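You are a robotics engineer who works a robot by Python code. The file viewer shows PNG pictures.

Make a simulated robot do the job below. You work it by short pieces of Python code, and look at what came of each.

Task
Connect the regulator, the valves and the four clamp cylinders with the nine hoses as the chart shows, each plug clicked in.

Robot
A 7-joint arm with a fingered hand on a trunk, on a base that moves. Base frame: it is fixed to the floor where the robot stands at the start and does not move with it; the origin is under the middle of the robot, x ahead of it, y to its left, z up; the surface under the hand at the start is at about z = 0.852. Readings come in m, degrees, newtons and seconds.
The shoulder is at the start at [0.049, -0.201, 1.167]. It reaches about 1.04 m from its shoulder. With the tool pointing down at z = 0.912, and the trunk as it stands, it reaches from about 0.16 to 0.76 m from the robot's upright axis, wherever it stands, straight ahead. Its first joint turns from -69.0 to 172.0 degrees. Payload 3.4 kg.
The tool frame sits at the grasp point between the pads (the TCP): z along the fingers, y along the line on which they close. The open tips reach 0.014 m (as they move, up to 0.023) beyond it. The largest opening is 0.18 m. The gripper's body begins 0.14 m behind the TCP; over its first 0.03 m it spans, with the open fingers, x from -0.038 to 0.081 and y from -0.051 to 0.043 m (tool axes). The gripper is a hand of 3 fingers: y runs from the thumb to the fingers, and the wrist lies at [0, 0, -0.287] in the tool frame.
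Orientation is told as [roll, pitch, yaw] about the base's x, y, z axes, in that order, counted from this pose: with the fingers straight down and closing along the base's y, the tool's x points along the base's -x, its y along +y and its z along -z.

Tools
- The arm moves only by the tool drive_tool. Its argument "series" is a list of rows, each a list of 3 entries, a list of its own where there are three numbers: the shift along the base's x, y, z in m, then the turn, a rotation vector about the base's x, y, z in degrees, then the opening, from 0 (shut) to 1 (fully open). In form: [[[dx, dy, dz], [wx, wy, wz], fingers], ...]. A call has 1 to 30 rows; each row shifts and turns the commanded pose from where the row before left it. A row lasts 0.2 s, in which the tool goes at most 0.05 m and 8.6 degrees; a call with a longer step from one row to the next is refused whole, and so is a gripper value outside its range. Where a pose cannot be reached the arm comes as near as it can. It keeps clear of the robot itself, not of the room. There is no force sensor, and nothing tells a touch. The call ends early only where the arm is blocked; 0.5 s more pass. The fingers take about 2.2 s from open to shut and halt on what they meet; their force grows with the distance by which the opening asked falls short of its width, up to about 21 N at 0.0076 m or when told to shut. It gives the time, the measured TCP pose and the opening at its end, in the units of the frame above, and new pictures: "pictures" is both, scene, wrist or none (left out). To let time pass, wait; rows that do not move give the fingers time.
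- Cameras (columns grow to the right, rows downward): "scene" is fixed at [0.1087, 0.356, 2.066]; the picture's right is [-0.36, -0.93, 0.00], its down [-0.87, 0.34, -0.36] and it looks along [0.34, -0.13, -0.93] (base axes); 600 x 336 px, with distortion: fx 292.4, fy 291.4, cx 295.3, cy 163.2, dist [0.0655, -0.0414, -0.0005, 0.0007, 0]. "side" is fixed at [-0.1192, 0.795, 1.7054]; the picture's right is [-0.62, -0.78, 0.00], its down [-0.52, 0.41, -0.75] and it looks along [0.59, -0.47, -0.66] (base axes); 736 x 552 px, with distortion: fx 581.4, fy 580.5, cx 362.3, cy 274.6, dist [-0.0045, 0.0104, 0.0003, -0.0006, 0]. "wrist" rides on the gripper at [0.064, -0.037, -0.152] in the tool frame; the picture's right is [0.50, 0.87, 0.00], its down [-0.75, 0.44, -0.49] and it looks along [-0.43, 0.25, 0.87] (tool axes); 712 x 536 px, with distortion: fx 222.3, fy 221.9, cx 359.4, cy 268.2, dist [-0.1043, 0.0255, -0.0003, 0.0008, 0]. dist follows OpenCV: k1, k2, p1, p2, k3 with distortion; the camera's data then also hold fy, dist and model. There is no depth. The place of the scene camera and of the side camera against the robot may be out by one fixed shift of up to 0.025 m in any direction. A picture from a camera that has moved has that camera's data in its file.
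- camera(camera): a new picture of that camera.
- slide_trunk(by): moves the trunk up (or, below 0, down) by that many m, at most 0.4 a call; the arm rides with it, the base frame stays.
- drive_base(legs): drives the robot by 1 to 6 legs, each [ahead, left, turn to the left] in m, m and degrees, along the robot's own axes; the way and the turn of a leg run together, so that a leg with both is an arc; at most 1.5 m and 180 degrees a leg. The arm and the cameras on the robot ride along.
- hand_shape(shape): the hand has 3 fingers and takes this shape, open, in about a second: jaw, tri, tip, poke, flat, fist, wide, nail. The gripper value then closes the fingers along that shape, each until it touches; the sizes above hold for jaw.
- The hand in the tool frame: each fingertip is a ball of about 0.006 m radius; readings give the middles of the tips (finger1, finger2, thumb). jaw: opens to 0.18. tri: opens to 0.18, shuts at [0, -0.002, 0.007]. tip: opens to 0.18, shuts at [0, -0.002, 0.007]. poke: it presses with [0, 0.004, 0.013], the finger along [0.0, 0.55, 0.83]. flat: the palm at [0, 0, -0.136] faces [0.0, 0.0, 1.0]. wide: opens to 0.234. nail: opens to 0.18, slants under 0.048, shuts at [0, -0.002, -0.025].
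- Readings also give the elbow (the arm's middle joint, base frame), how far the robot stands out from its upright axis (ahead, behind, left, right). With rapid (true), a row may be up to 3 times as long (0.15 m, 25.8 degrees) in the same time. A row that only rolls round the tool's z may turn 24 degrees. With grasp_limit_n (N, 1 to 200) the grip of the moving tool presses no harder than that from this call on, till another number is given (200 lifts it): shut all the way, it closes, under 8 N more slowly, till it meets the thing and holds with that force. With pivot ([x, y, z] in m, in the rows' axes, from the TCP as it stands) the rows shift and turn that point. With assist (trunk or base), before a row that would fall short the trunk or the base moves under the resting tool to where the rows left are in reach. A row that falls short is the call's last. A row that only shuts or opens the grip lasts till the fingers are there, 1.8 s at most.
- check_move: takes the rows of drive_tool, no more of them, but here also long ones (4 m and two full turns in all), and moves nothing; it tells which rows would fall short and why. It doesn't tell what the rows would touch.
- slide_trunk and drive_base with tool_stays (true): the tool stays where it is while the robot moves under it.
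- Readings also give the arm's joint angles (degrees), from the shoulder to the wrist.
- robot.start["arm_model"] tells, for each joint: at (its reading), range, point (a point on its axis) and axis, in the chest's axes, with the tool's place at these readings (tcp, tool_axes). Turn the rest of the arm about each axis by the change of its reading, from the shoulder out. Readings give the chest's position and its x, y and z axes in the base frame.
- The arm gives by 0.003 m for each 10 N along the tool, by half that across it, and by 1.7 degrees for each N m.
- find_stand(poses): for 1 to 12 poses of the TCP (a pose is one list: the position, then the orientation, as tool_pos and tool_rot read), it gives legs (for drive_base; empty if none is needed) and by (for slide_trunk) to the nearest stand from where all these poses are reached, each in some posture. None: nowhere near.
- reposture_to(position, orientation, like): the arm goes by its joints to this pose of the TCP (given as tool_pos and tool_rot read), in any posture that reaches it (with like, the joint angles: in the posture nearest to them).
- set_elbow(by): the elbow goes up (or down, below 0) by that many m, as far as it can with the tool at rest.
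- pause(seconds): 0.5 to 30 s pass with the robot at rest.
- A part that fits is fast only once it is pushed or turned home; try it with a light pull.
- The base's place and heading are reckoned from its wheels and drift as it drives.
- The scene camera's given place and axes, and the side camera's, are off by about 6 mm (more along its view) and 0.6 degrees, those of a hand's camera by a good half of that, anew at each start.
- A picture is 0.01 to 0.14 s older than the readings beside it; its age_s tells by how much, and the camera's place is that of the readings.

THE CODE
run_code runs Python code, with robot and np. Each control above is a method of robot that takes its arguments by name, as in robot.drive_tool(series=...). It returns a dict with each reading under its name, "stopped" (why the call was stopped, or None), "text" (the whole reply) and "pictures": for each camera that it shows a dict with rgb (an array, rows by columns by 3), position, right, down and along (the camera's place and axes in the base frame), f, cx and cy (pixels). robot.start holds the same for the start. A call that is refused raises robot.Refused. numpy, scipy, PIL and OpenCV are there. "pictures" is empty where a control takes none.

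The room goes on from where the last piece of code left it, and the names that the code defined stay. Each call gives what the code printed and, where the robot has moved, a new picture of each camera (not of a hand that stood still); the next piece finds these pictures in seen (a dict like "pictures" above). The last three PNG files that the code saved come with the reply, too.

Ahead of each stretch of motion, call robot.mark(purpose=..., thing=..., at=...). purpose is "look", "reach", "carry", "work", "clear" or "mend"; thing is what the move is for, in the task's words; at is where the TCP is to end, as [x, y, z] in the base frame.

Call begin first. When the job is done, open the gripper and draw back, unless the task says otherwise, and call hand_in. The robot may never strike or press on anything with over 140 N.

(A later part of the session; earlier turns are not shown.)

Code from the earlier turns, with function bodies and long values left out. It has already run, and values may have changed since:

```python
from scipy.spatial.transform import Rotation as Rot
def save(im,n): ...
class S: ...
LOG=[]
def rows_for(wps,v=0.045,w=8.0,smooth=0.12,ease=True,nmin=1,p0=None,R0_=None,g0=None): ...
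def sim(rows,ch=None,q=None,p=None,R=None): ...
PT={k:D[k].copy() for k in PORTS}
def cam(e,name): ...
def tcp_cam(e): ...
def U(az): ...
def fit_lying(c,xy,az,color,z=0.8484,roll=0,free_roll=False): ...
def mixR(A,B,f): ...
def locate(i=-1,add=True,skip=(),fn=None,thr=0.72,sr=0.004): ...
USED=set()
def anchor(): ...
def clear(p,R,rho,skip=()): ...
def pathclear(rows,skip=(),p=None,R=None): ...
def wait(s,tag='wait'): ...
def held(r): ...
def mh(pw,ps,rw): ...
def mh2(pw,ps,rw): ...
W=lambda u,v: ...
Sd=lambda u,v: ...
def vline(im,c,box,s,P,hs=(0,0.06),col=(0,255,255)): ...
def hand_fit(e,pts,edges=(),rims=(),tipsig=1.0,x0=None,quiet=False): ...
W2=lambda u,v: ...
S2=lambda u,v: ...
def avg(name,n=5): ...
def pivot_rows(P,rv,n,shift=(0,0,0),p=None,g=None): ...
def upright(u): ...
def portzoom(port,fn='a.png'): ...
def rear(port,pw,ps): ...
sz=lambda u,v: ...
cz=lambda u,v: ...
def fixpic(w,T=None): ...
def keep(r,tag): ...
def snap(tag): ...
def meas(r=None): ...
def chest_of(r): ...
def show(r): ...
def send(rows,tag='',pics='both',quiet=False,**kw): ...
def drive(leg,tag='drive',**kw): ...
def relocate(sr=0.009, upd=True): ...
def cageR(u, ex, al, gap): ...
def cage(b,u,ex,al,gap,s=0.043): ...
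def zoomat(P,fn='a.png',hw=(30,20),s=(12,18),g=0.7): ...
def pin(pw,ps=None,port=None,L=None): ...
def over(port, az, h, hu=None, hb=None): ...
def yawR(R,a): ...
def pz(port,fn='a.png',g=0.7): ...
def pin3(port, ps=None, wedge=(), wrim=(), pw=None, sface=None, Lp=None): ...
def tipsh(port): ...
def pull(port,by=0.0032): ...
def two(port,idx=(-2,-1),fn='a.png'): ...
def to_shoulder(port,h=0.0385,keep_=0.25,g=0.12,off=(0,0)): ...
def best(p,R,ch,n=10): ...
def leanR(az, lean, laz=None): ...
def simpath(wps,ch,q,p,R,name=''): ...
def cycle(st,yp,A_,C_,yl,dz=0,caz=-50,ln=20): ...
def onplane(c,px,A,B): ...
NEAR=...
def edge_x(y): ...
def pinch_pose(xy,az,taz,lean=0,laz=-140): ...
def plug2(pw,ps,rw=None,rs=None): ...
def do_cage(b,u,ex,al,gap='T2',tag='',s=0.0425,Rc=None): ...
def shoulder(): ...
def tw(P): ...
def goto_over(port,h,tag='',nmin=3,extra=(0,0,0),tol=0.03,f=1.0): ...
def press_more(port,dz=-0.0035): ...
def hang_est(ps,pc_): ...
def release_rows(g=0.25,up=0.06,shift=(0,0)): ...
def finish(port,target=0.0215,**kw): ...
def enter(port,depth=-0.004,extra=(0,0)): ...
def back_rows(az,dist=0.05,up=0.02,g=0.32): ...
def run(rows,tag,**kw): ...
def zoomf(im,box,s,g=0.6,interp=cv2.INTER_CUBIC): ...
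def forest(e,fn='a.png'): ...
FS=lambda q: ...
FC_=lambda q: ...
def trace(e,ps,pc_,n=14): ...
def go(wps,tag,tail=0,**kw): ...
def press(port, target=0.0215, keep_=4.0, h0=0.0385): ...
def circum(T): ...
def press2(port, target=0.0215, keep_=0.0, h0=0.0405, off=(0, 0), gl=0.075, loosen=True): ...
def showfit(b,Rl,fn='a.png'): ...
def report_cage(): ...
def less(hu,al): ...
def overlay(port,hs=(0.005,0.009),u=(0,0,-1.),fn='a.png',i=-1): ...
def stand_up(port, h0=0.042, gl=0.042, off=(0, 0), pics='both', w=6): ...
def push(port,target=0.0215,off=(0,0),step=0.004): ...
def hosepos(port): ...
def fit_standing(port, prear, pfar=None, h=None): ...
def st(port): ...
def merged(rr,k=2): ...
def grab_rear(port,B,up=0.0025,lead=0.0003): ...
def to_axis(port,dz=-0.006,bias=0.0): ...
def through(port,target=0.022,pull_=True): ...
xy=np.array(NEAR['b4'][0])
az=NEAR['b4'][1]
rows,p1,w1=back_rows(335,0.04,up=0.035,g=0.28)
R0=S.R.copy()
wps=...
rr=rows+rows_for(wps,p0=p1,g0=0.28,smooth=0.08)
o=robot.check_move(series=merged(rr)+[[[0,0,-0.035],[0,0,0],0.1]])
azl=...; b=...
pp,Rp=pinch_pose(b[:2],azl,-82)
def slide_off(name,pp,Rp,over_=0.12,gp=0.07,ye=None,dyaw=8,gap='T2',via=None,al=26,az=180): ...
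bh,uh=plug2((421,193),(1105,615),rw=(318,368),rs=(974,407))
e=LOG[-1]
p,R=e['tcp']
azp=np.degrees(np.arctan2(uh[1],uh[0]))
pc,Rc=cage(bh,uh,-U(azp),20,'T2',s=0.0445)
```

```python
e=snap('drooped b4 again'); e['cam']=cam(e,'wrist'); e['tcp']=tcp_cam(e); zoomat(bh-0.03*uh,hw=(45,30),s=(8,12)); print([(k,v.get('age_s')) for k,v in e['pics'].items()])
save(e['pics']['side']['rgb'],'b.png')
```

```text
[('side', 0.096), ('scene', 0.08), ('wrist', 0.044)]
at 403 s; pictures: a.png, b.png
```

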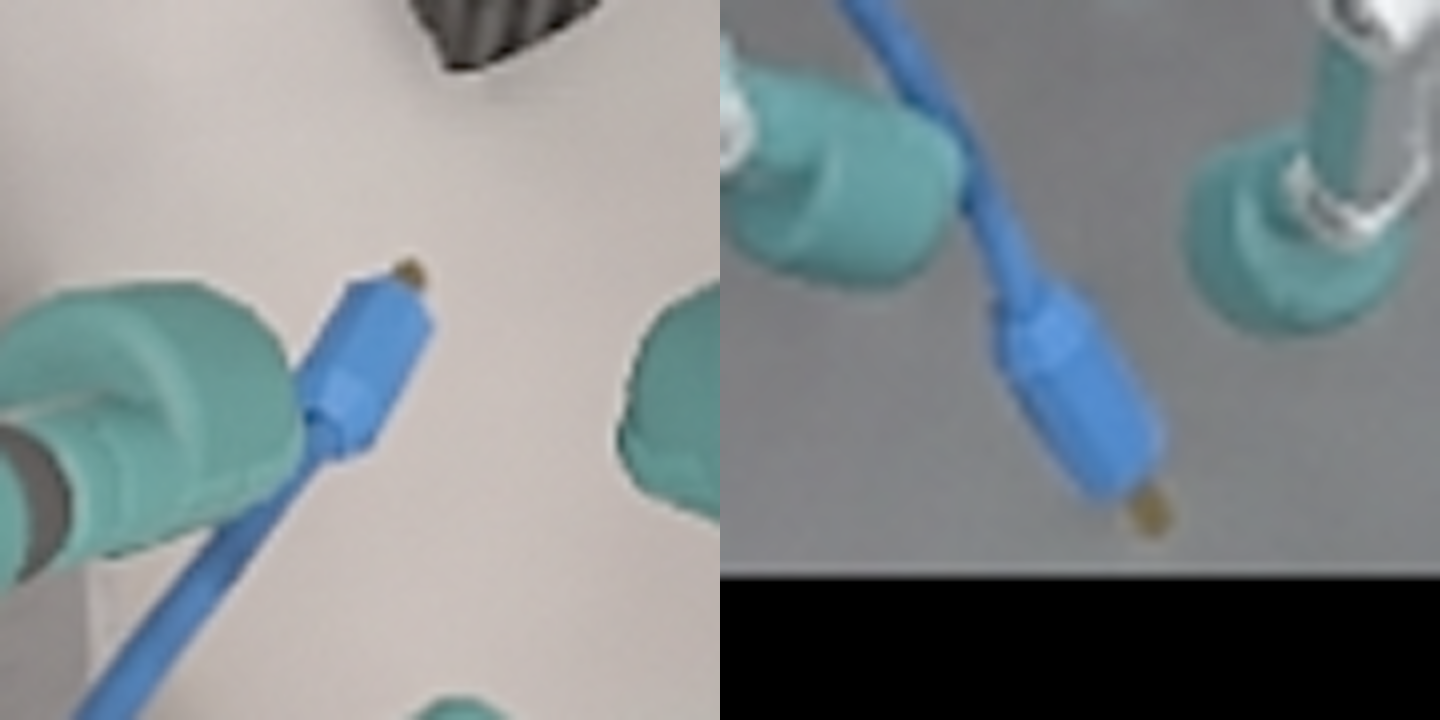

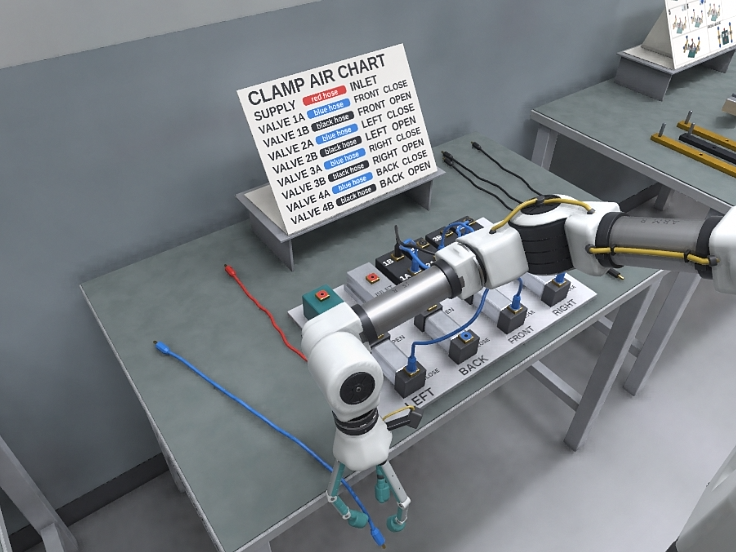

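```python
robot.pause(seconds=2.0)
C0=bh-0.03*uh
e=snap('drooped b4 c'); e['cam']=cam(e,'wrist'); e['tcp']=tcp_cam(e); zoomat(C0,fn='b.png',hw=(45,30),s=(8,12))
e=snap('drooped b4 d'); e['cam']=cam(e,'wrist'); e['tcp']=tcp_cam(e); zoomat(C0,hw=(45,30),s=(8,12))
```

```text
at 405 s; pictures: scene, wrist, side, b.png, a.png
```

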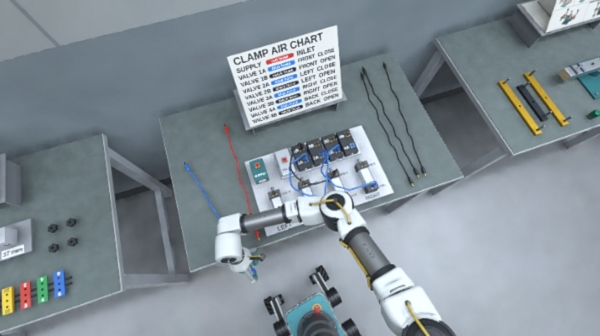

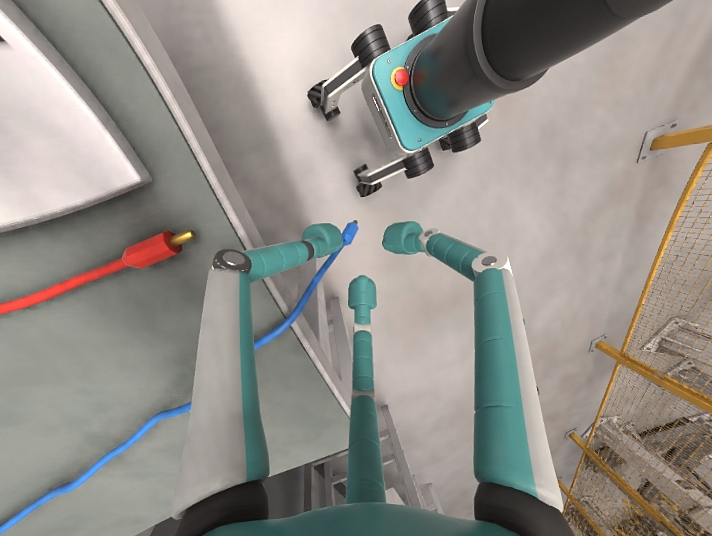

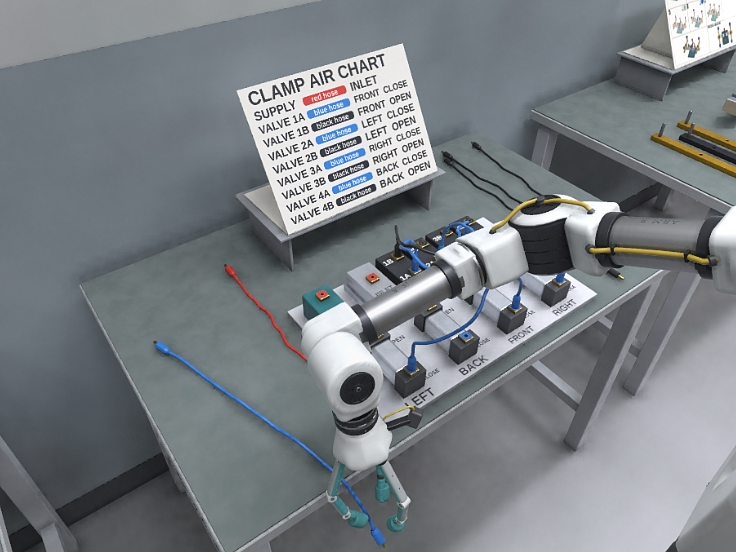

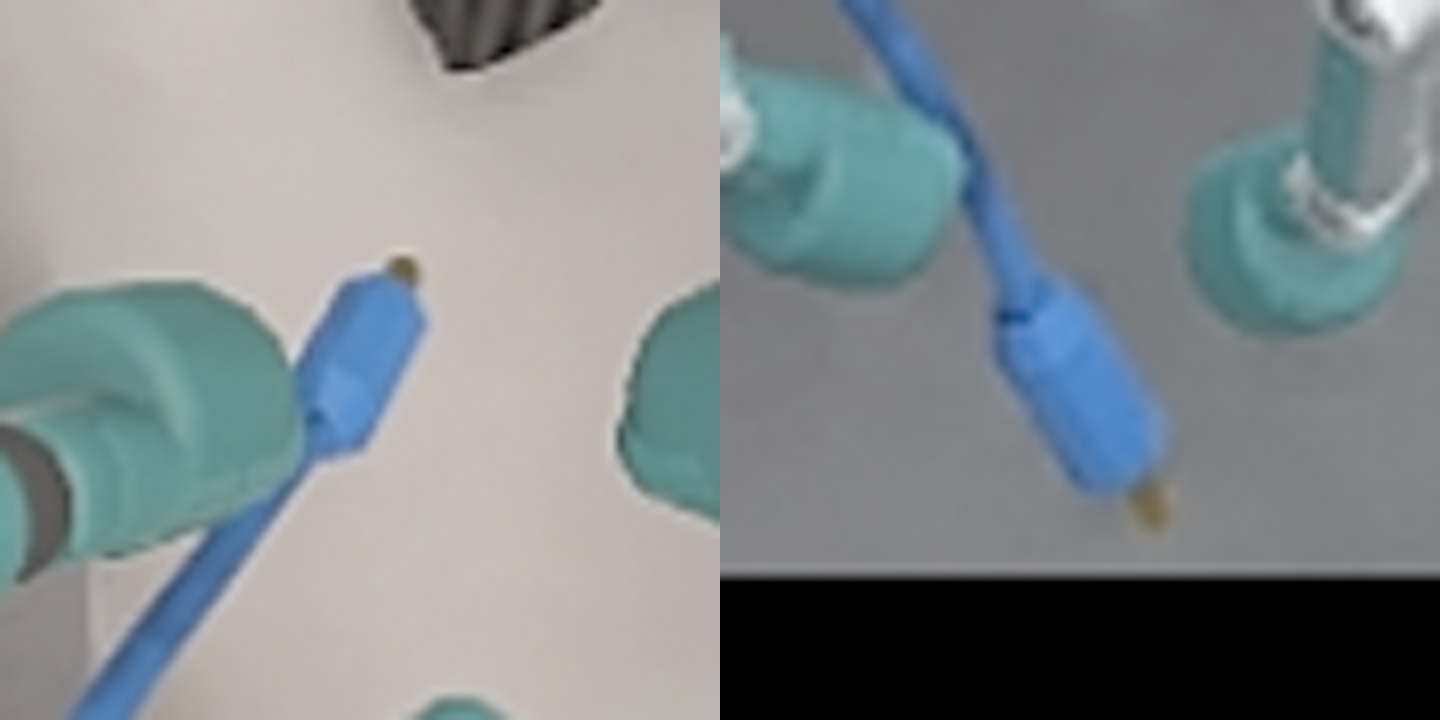

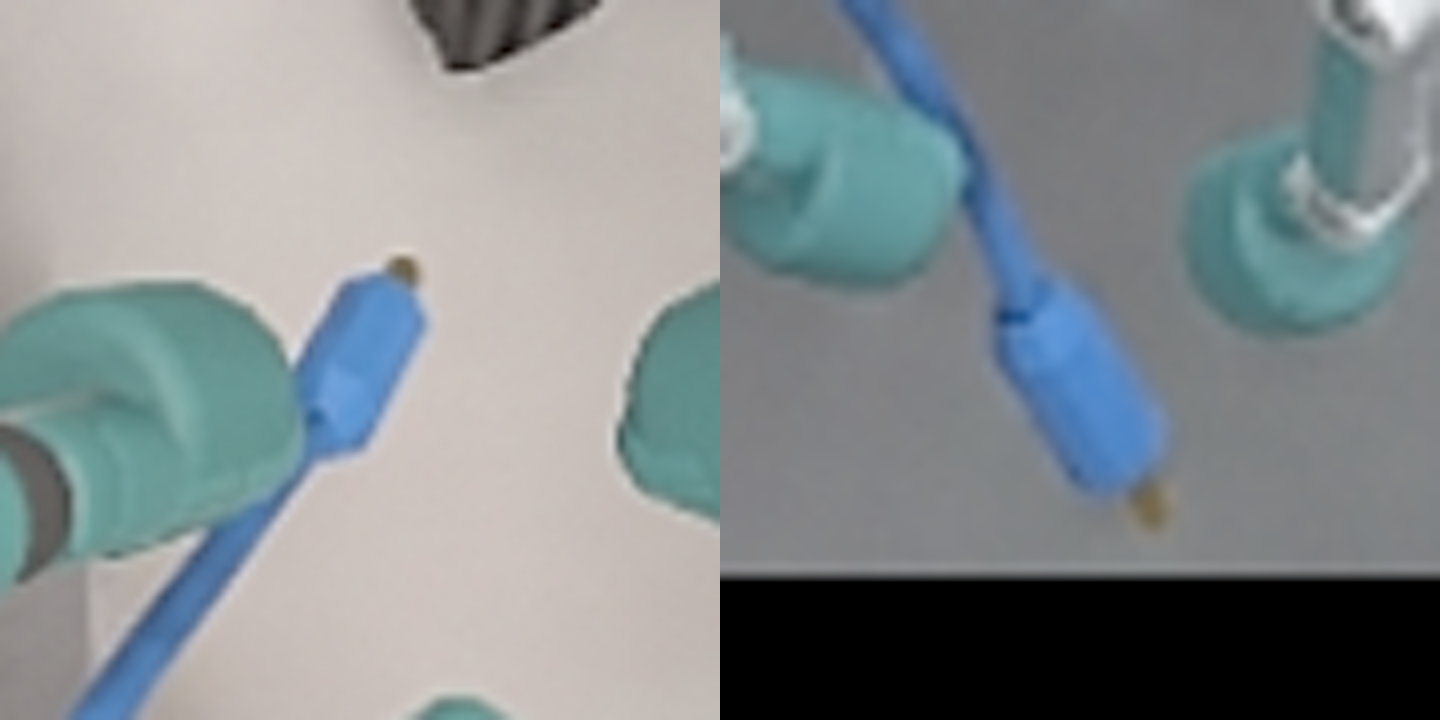

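```python
bh,uh=plug2((403,272),(1151,510),rw=(326,428),rs=(1026,302))
e=LOG[-1]; p,R=e['tcp']; print(R.T@(bh-p),R.T@uh, np.degrees(np.arccos(R[:,2]@uh)))
azp=np.degrees(np.arctan2(uh[1],uh[0]))
for al in (20,24,28,32,36):
  for da in (0,-10,-20):
    pc,Rc=cage(bh,uh,-U(azp+da),al,'T2',s=0.0445); print(al,da,clear(pc,Rc,0.018),clear(pc,Rc,0.009)[0], np.degrees(Rot.from_matrix(Rc@S.R.T).magnitude()).round(1))
```

```text
ball [0.1862 0.5149 0.7257] az 197 pitch 60 res [-0.4, 0.7, 1.1, 0.3, -0.3, 0.4, 0.7, 0.3, 0.1, 0.2]
[-0.0065 -0.0047  0.1082] [0.2945 0.0905 0.9513] 17.947105823517084
20 0 (np.float64(-0.0007001478814988513), 'table', 64) 0.0027886849982624654 7.4
20 -10 (np.float64(0.007982109022585799), 'table', 64) 0.010791512241471696 7.1
20 -20 (np.float64(0.015499151577585753), 'table', 40) 0.017896576445778363 17.4
24 0 (np.float64(0.004260500363872273), 'table', 64) 0.0076570849641688435 9.5
24 -10 (np.float64(0.01365032986539633), 'table', 64) 0.016125241246018242 9.3
24 -20 (np.float64(0.020848391038302945), 'table', 40) 0.0231426518861051 18.5
28 0 (np.float64(0.0095339370379399), 'table', 64) 0.012696865180207233 12.5
28 -10 (np.float64(0.019502539346702888), 'table', 64) 0.021720838953834146 12.5
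28 -20 (np.float64(0.026370100873766796), 'table', 40) 0.028550208436410436 20.4
32 0 (np.float64(0.015079192720166817), 'table', 64) 0.01797996108524268 16.0
32 -10 (np.float64(0.025417503444260844), 'table', 64) 0.027430372867099616 16.1
32 -20 (np.float64(0.03203737986869915), 'table', 40) 0.03409290102474683 22.8
36 0 (np.float64(0.020712139328079873), 'table', 64) 0.023405356672918314 19.6
36 -10 (np.float64(0.03134125443580713), 'table', 64) 0.033181430240724986 19.8
36 -20 (np.float64(0.037822617609509786), 'table', 40) 0.03974372620997369 25.6
at 405 s; pictures: none, as the robot has not moved
```

```python
do_cage(bh,uh,-U(azp-14),23,tag='b4',s=0.044); report_cage(); pz(None)
```

```text
least clearance 16.3 mm ('table', 64) row 5 of 8
t 407.8 stop None pos [0.2085 0.5226 0.7715] err [0.2 0.2 1. ] rot [ 16.8  23.  157.6] w 0.0000 q [63, 2, -99, 70, -108, 82, 138] tips [[6.0, 2.2, 7.4], [-8.3, 5.1, 7.6], [-0.1, -6.9, 7.9]]
  rho [7.1 9.  7.1]
  tips [[6.0, 2.2, 7.4], [-8.3, 5.1, 7.6], [-0.1, -6.9, 7.9]] circ [-1.7  0.8] 7.9
  predicted ball px [421 269]  predicted ball px [1151  480]
at 408 s; pictures: scene, wrist, side, a.png
```

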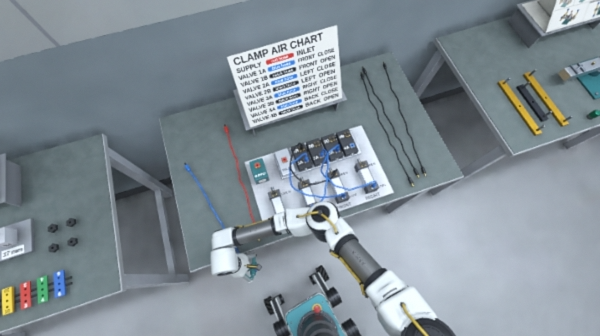

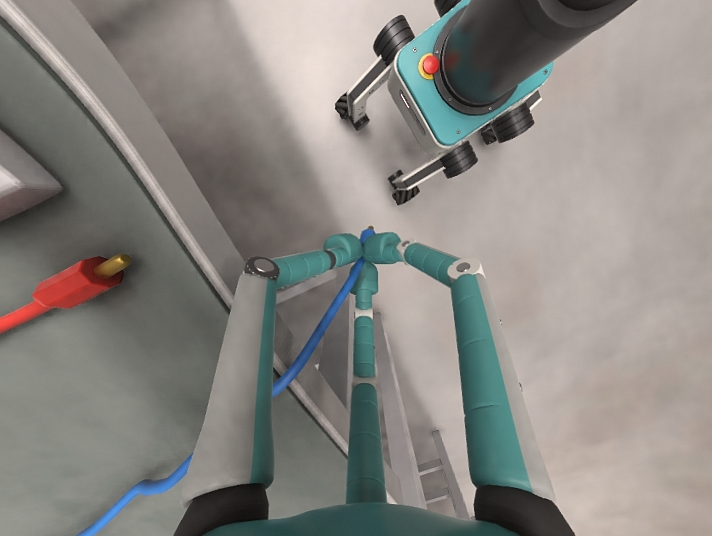

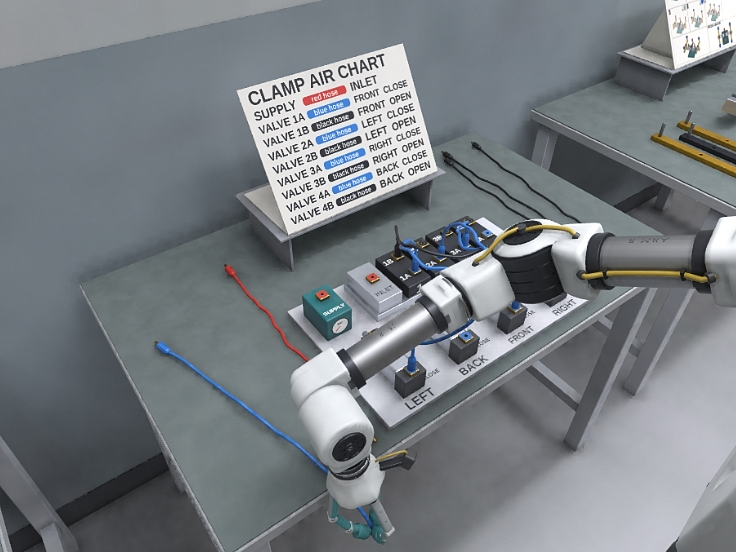

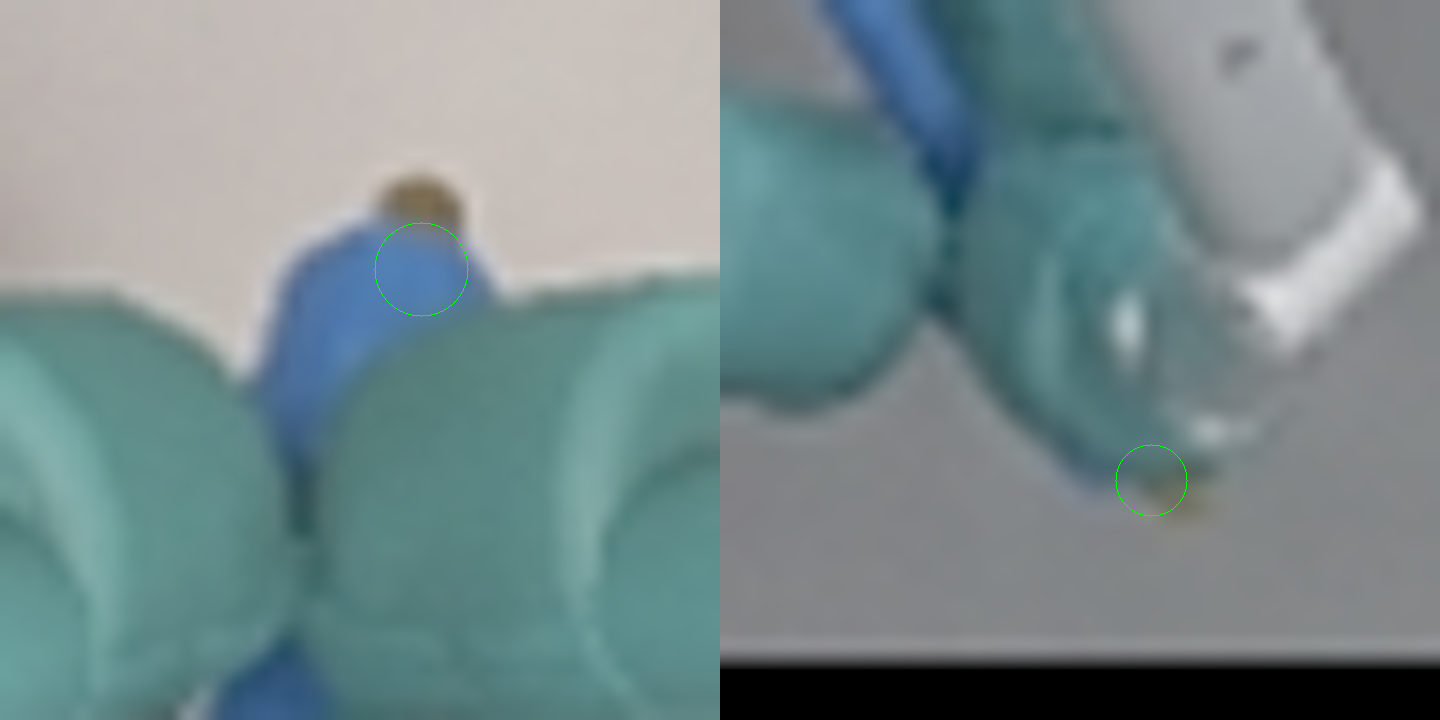

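```python
A=pin((421,213),(1180,490))
hu=less(S.hu,14); pI,RI=over('4A',122,0.022,hu=hu,hb=S.hb); R0=S.R.copy()
Pt=np.array([0.15,0.53,1.335]); Rt=leanR(0,15,tw(Pt))
r1=rows_for([((0.185,0.53,0.90),R0,None,0.035),(Pt,Rt)],smooth=0.08)
wps=[((0.14,0.27,1.22),leanR(55,6,tw(Pt))),((0.16,-0.05,1.08),leanR(105,0)),((0.25,-0.15,1.025),leanR(118,0)),((0.42,-0.13,1.005),mixR(leanR(120,0),RI,0.7)),(pI+[-0.015,-0.018,0.01],RI,None,0.03),(pI,RI,None,0.015)]
r2=rows_for(wps,smooth=0.08,p0=Pt,R0_=Rt); pathclear(r1+r2); sim(r1+r2); print(len(r1),len(r2))
o=robot.check_move(series=merged(r1+r2)+[[[0,0,-0.04],[0,0,0],S.g]]); print(o['text'][:600])
```

```text
hb [11.1  4.  54.8] L 48.7 hu [0.235 0.08  0.969] alpha 14.4 res [[-0.1, 0.2], [0.1, 0.1]] axis [-0.338 -0.196 -0.92 ] 
  least clearance 26.1 mm ('table', 62) row 0 of 43
sim n 43 q [  84.   38.  -91.   20.  -93.   96. -133.] worst 0.0001 margin 8 elbow [ 0.23 -0.    1.31]
15 28
every row is in reach
fingertips at the last pose, as now bent (base frame): [[0.522, -0.052, 0.94], [0.512, -0.062, 0.942], [0.512, -0.047, 0.941]]
at 408 s; pictures: scene, wrist, side
```

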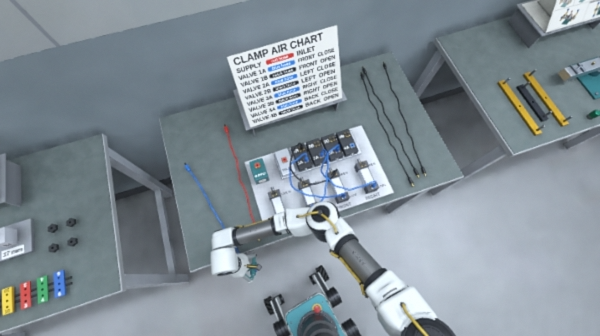

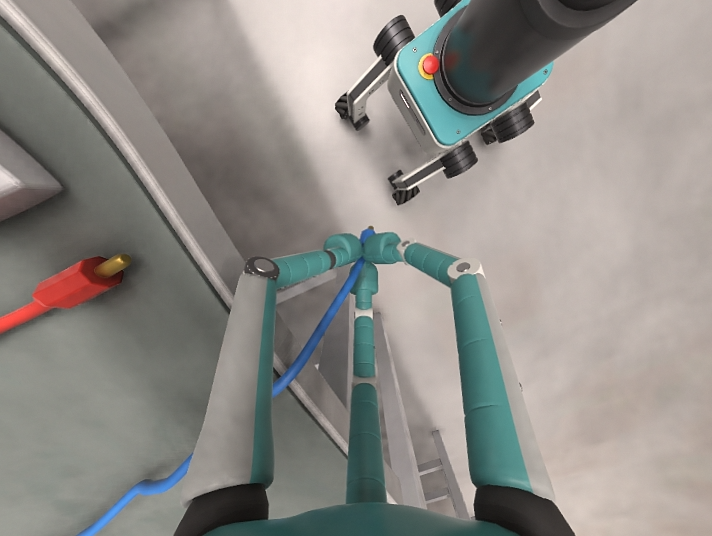

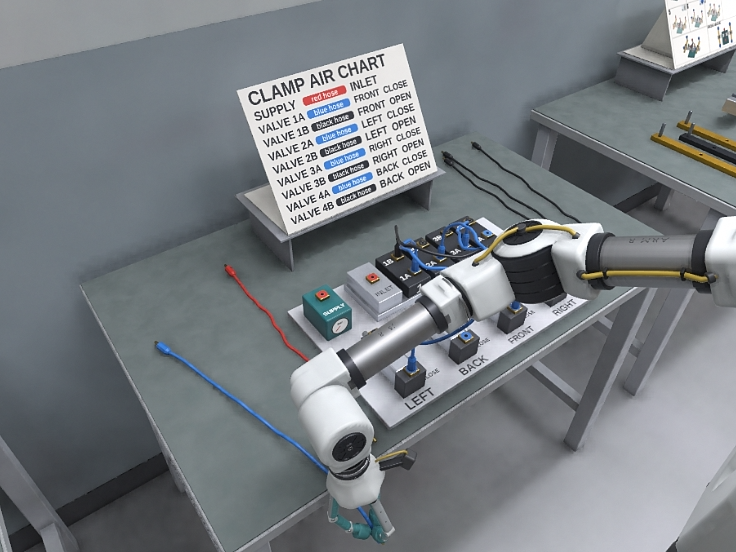

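```python
robot.mark(purpose='carry',thing='last blue hose to valve 4A',at=pI.tolist())
send(r1,'top b4',pics='wrist',quiet=True); cc,rr_=circum(S.r['fingertips']); print(cc*1e3,rr_*1e3)
send(r2+[[[0,0,0],[0,0,0],S.g]],'above 4A'); locate(skip=('4A',)); pz('4A'); print((np.array(S.r['fingertips'])*1e3).round(1).tolist())
```

```text
[-1.8732  0.8831] 7.9825318483200505
t 418.7 stop None pos [ 0.5154 -0.0521  0.986 ] err [-1.  -0.4 -2.2] rot [17.2 -1.9 29.5] w 0.0000 q [83, 41, -83, 27, -99, 98, -129] tips [[6.0, 2.2, 7.4], [-7.9, 5.4, 9.5], [-0.1, -6.9, 7.9]]
  located with ['3B', '4B'] res 0.07 tcp-S.p [-0.6 -0.6 -0.9] rot [-0.14 -0.05 -0.04]
  predicted ball px [421 258]  predicted ball px [1067  486]
[[6.0, 2.2, 7.4], [-7.9, 5.4, 9.5], [-0.1, -6.9, 7.9]]
at 419 s; pictures: scene, wrist, side, a.png
```

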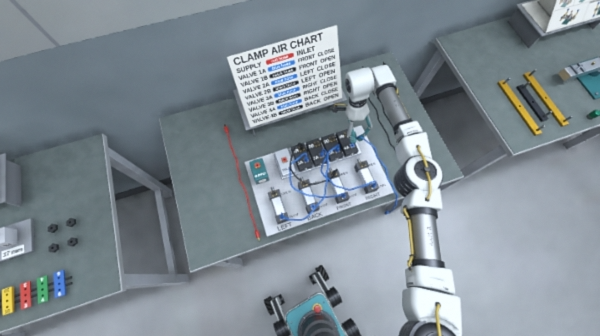

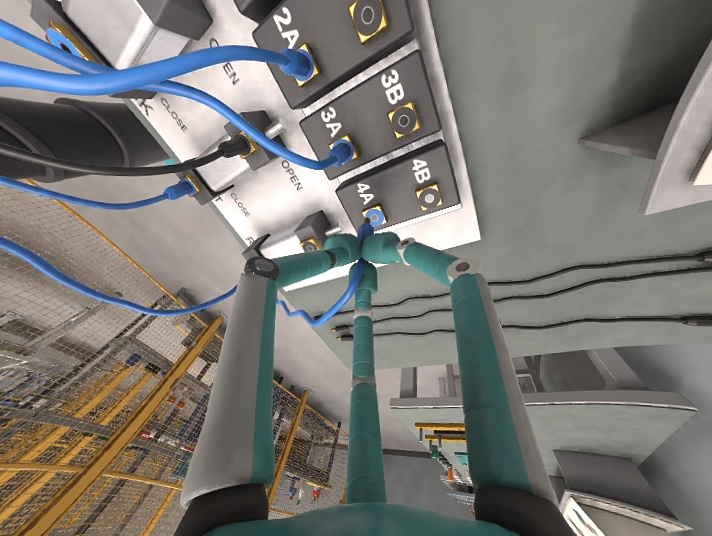

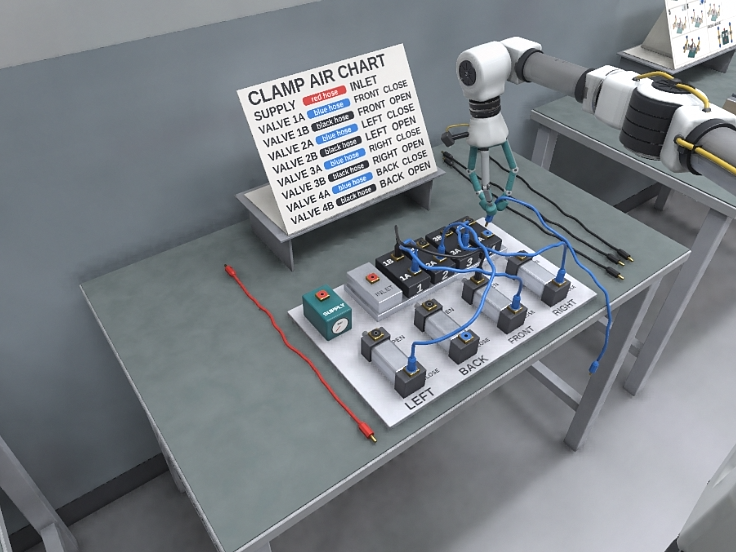

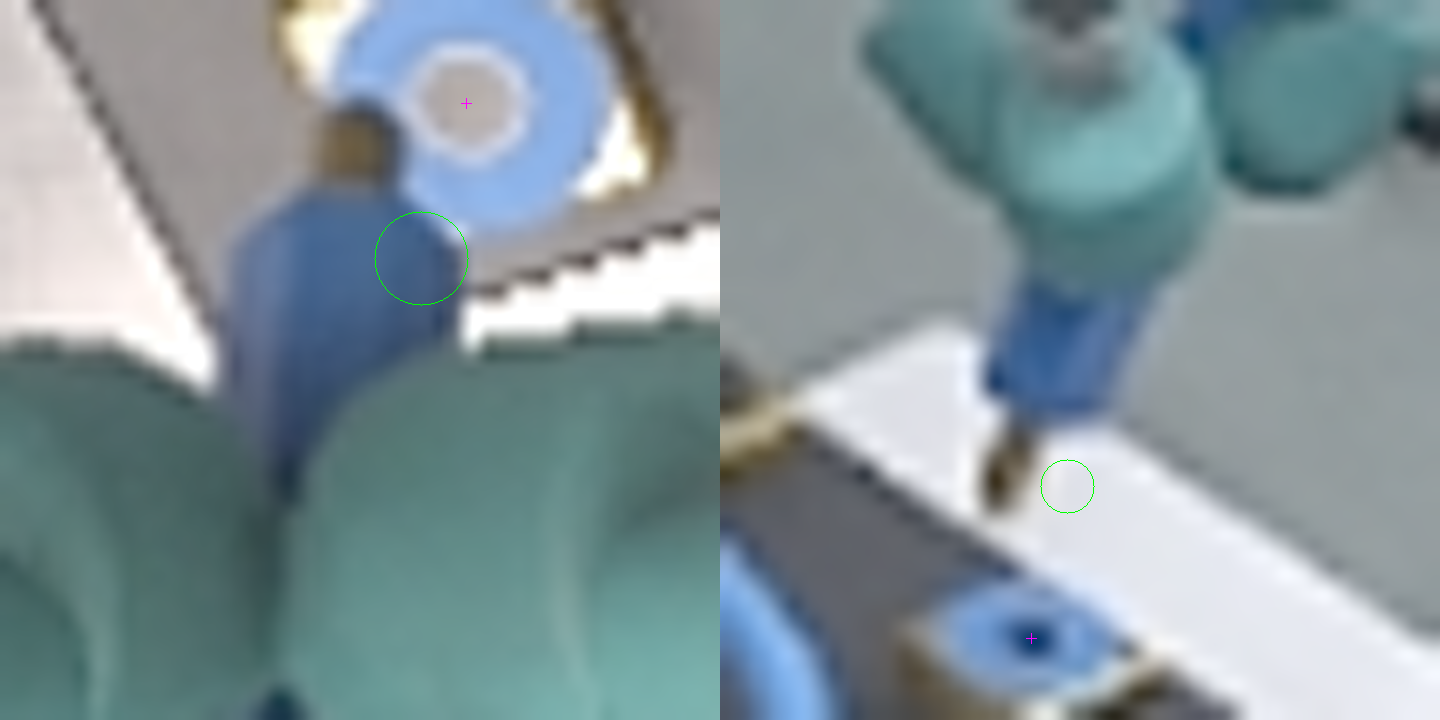

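```python
pin3('4A',pw=(360,144),ps=(1002,489),wedge=[(226,300),(461,320)])
goto_over('4A',0.0055,f=0.8)
```

```text
hb [16.5 -3.7 51.6] L 47.3 alpha 21.5 axis [ 0.028  0.205 -0.978] ball-port [ 0.6  8.8 23.4] sd [0.33 0.38 0.78] res [-0.0, 0.4, -1.1, 0.2, 0.7, 0.7, -0.2, -0.3, 0.5]
t 423.7 stop None pos [ 0.5152 -0.052   0.9707] err [-1.3  0.1  0.7] rot [18.1  3.5 29. ] w 0.0000 q [82, 37, -88, 27, -104, 98, -124] tips [[6.0, 2.2, 7.4], [-7.9, 5.4, 9.5], [-0.1, -6.9, 7.9]]
  located with ['3B', '4B', 'RO'] res 0.1 tcp-S.p [-0.6 -1.5  1. ] rot [-0.03  0.37 -0.1 ]
  ball-port [-1.  -1.5  6.5] axis [-0.001  0.041 -0.999]
  predicted ball px [409 203]  predicted ball px [1055  491]
at 424 s; pictures: scene, wrist, side, a.png
```

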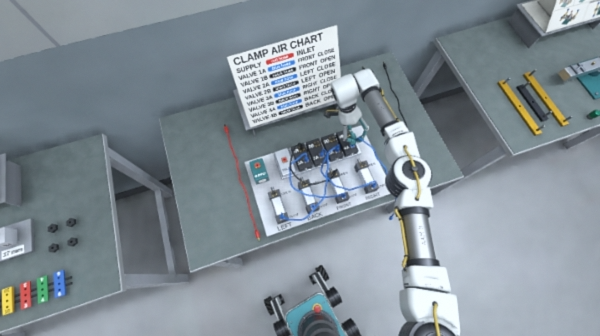

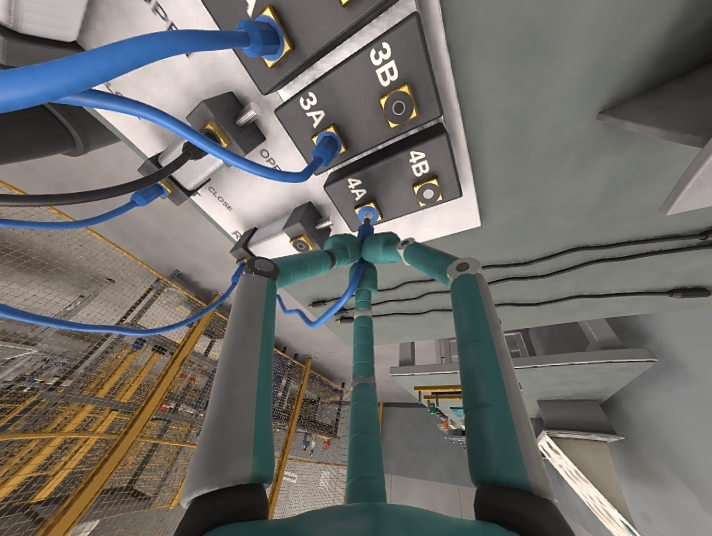

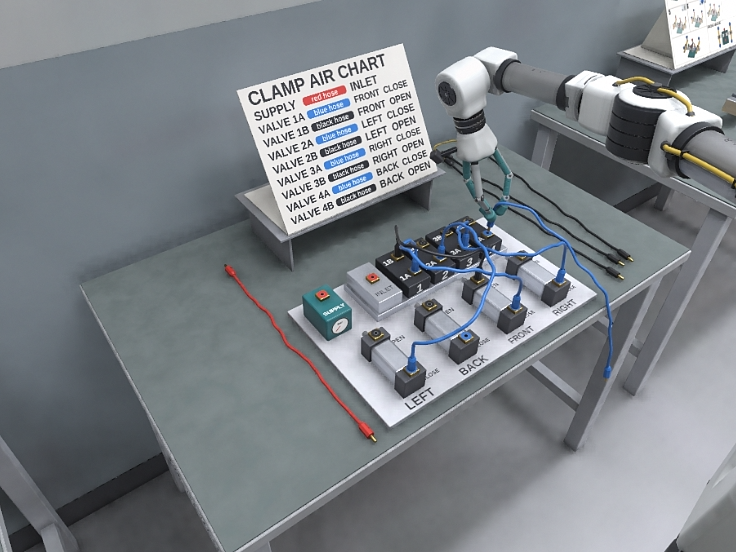

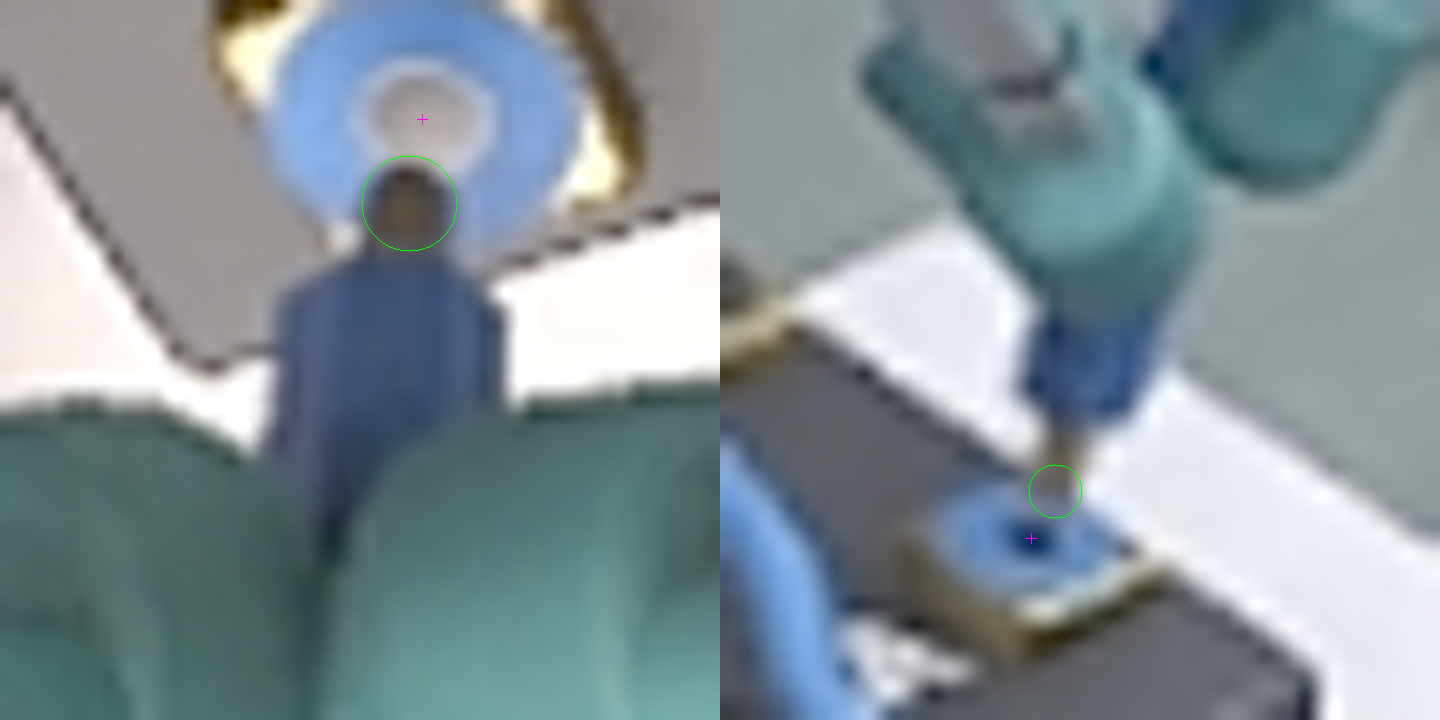

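```python
robot.mark(purpose='work',thing='press blue plug into valve 4A',at=(PT['4A']+[0,0,0.038]).tolist())
give=enter('4A',depth=-0.008); print(hosepos('4A')*1e3); overlay('4A')
```

```text
located with ['3B', '4B'] res 0.05 tcp-S.p [0.9 1.1 3.9] rot [ 0.05 -0.14  0.08]
  entered: ball-port [ 1.   1.1 -4.1] give 3.9
  predicted ball px [409 203]  predicted ball px [1071  487]
[-0.0463 -1.9186 42.9729]
at 426 s; pictures: scene, wrist, side, b.png, a.png
```

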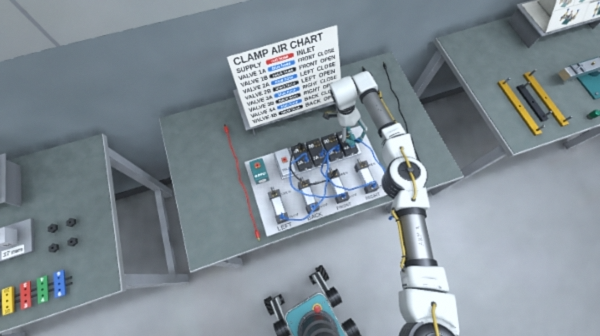

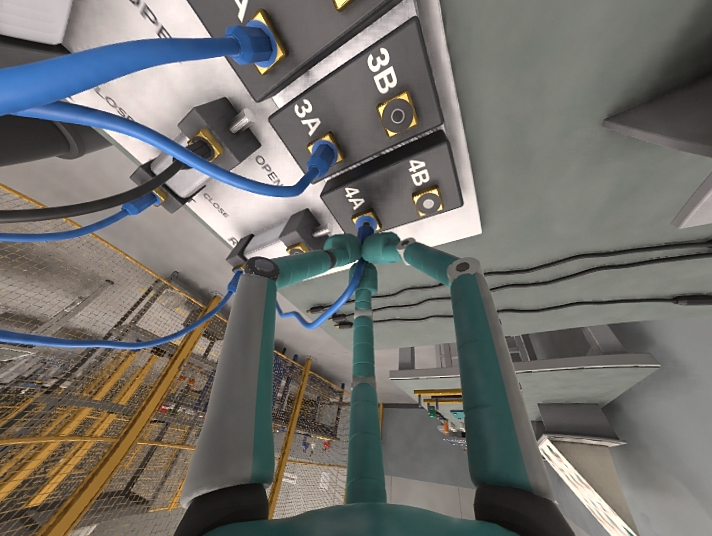

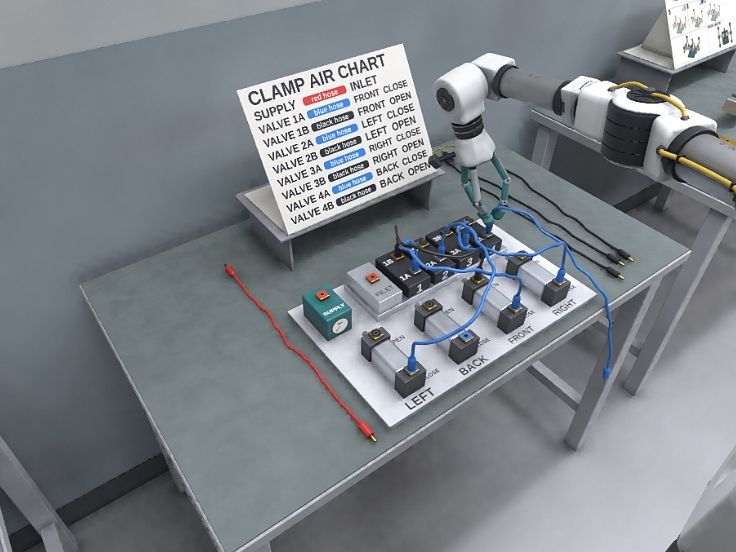

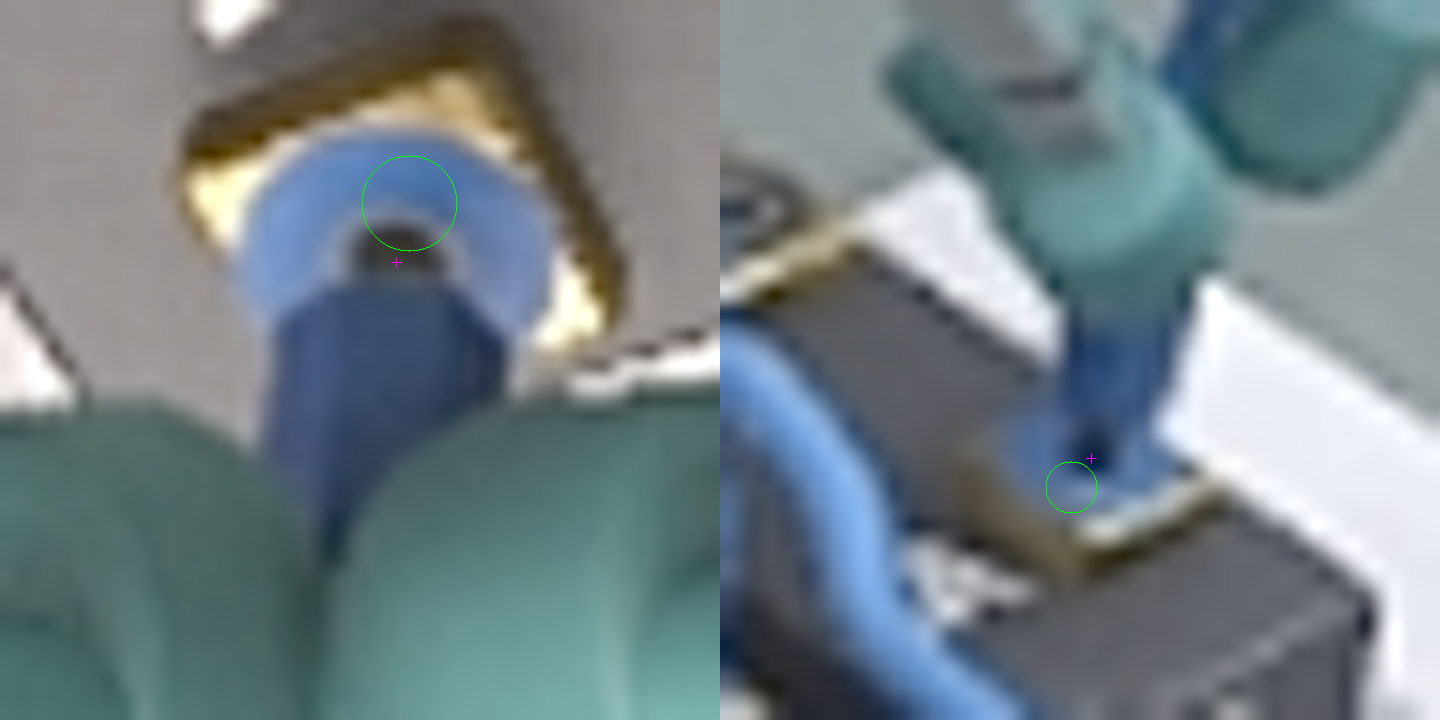

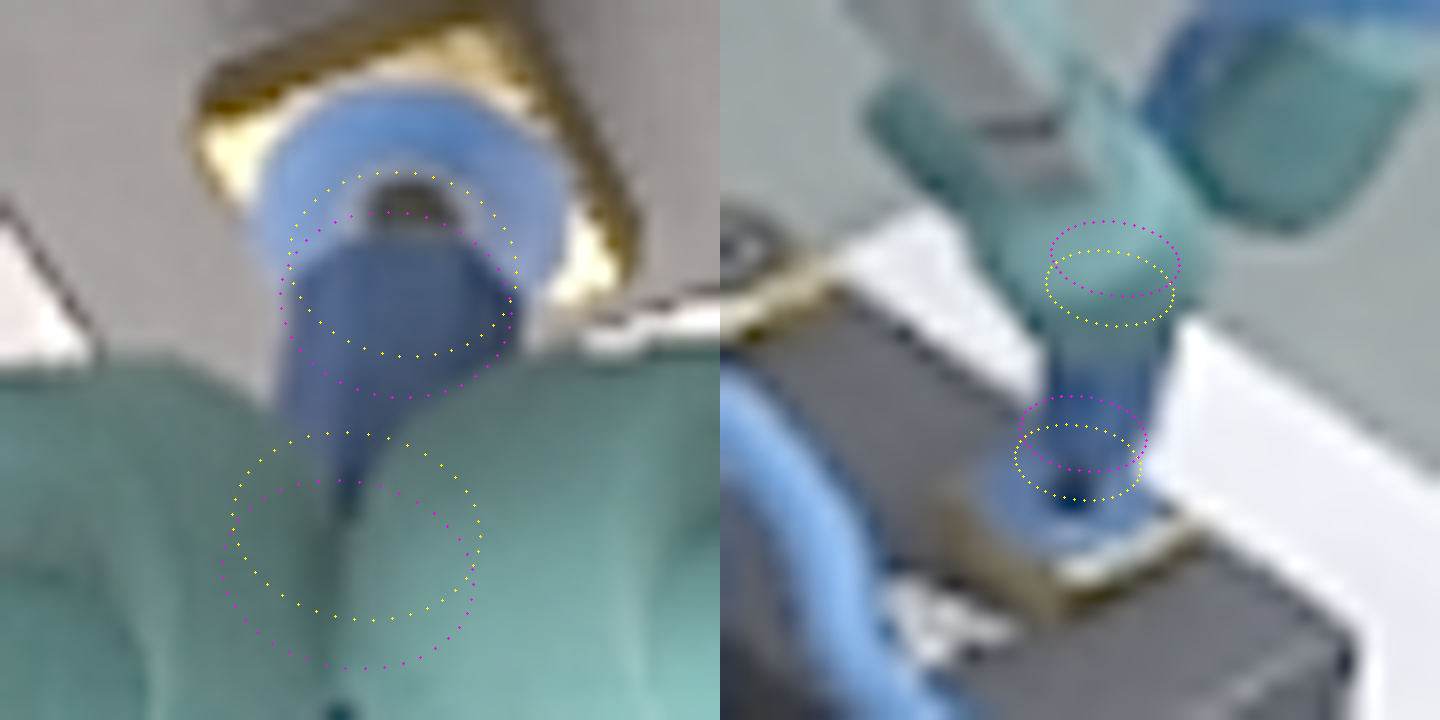

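```python
def stand_up2(port,pre=0.003,w=5.5):
    # keep the grip and a light push; turn the hand upright about the held hose, and bring that onto the port's axis
    e=LOG[-1]; p,R=e['tcp']; c=hosepos(port); rv=upright(R[:,2]); n=max(1,int(np.ceil(np.linalg.norm(rv)/w))); give=p[2]-S.p[2]
    sh=np.r_[-c[:2]-(S.p-p)[:2]*0.3,give-pre-0.0005]
    send(pivot_rows(PT[port]+c,rv,n,shift=sh,p=p),'upright '+port,quiet=True); st(port); overlay(port)
stand_up2('4A')
```

```text
located with ['2B', '3B', '4B'] res 0.08 tcp-S.p [-1.   0.8  1.3] rot [-0.44  0.11  0.09]
  hose [-2.1 -0.1 41. ] tips [-0.6  1.4 42.1] give 1.3 [[5.6, 1.7, 6.9], [-7.9, 5.4, 9.5], [-0.1, -6.9, 7.9]] circ [-2.   0.5] 7.7
at 428 s; pictures: scene, wrist, side, a.png
```

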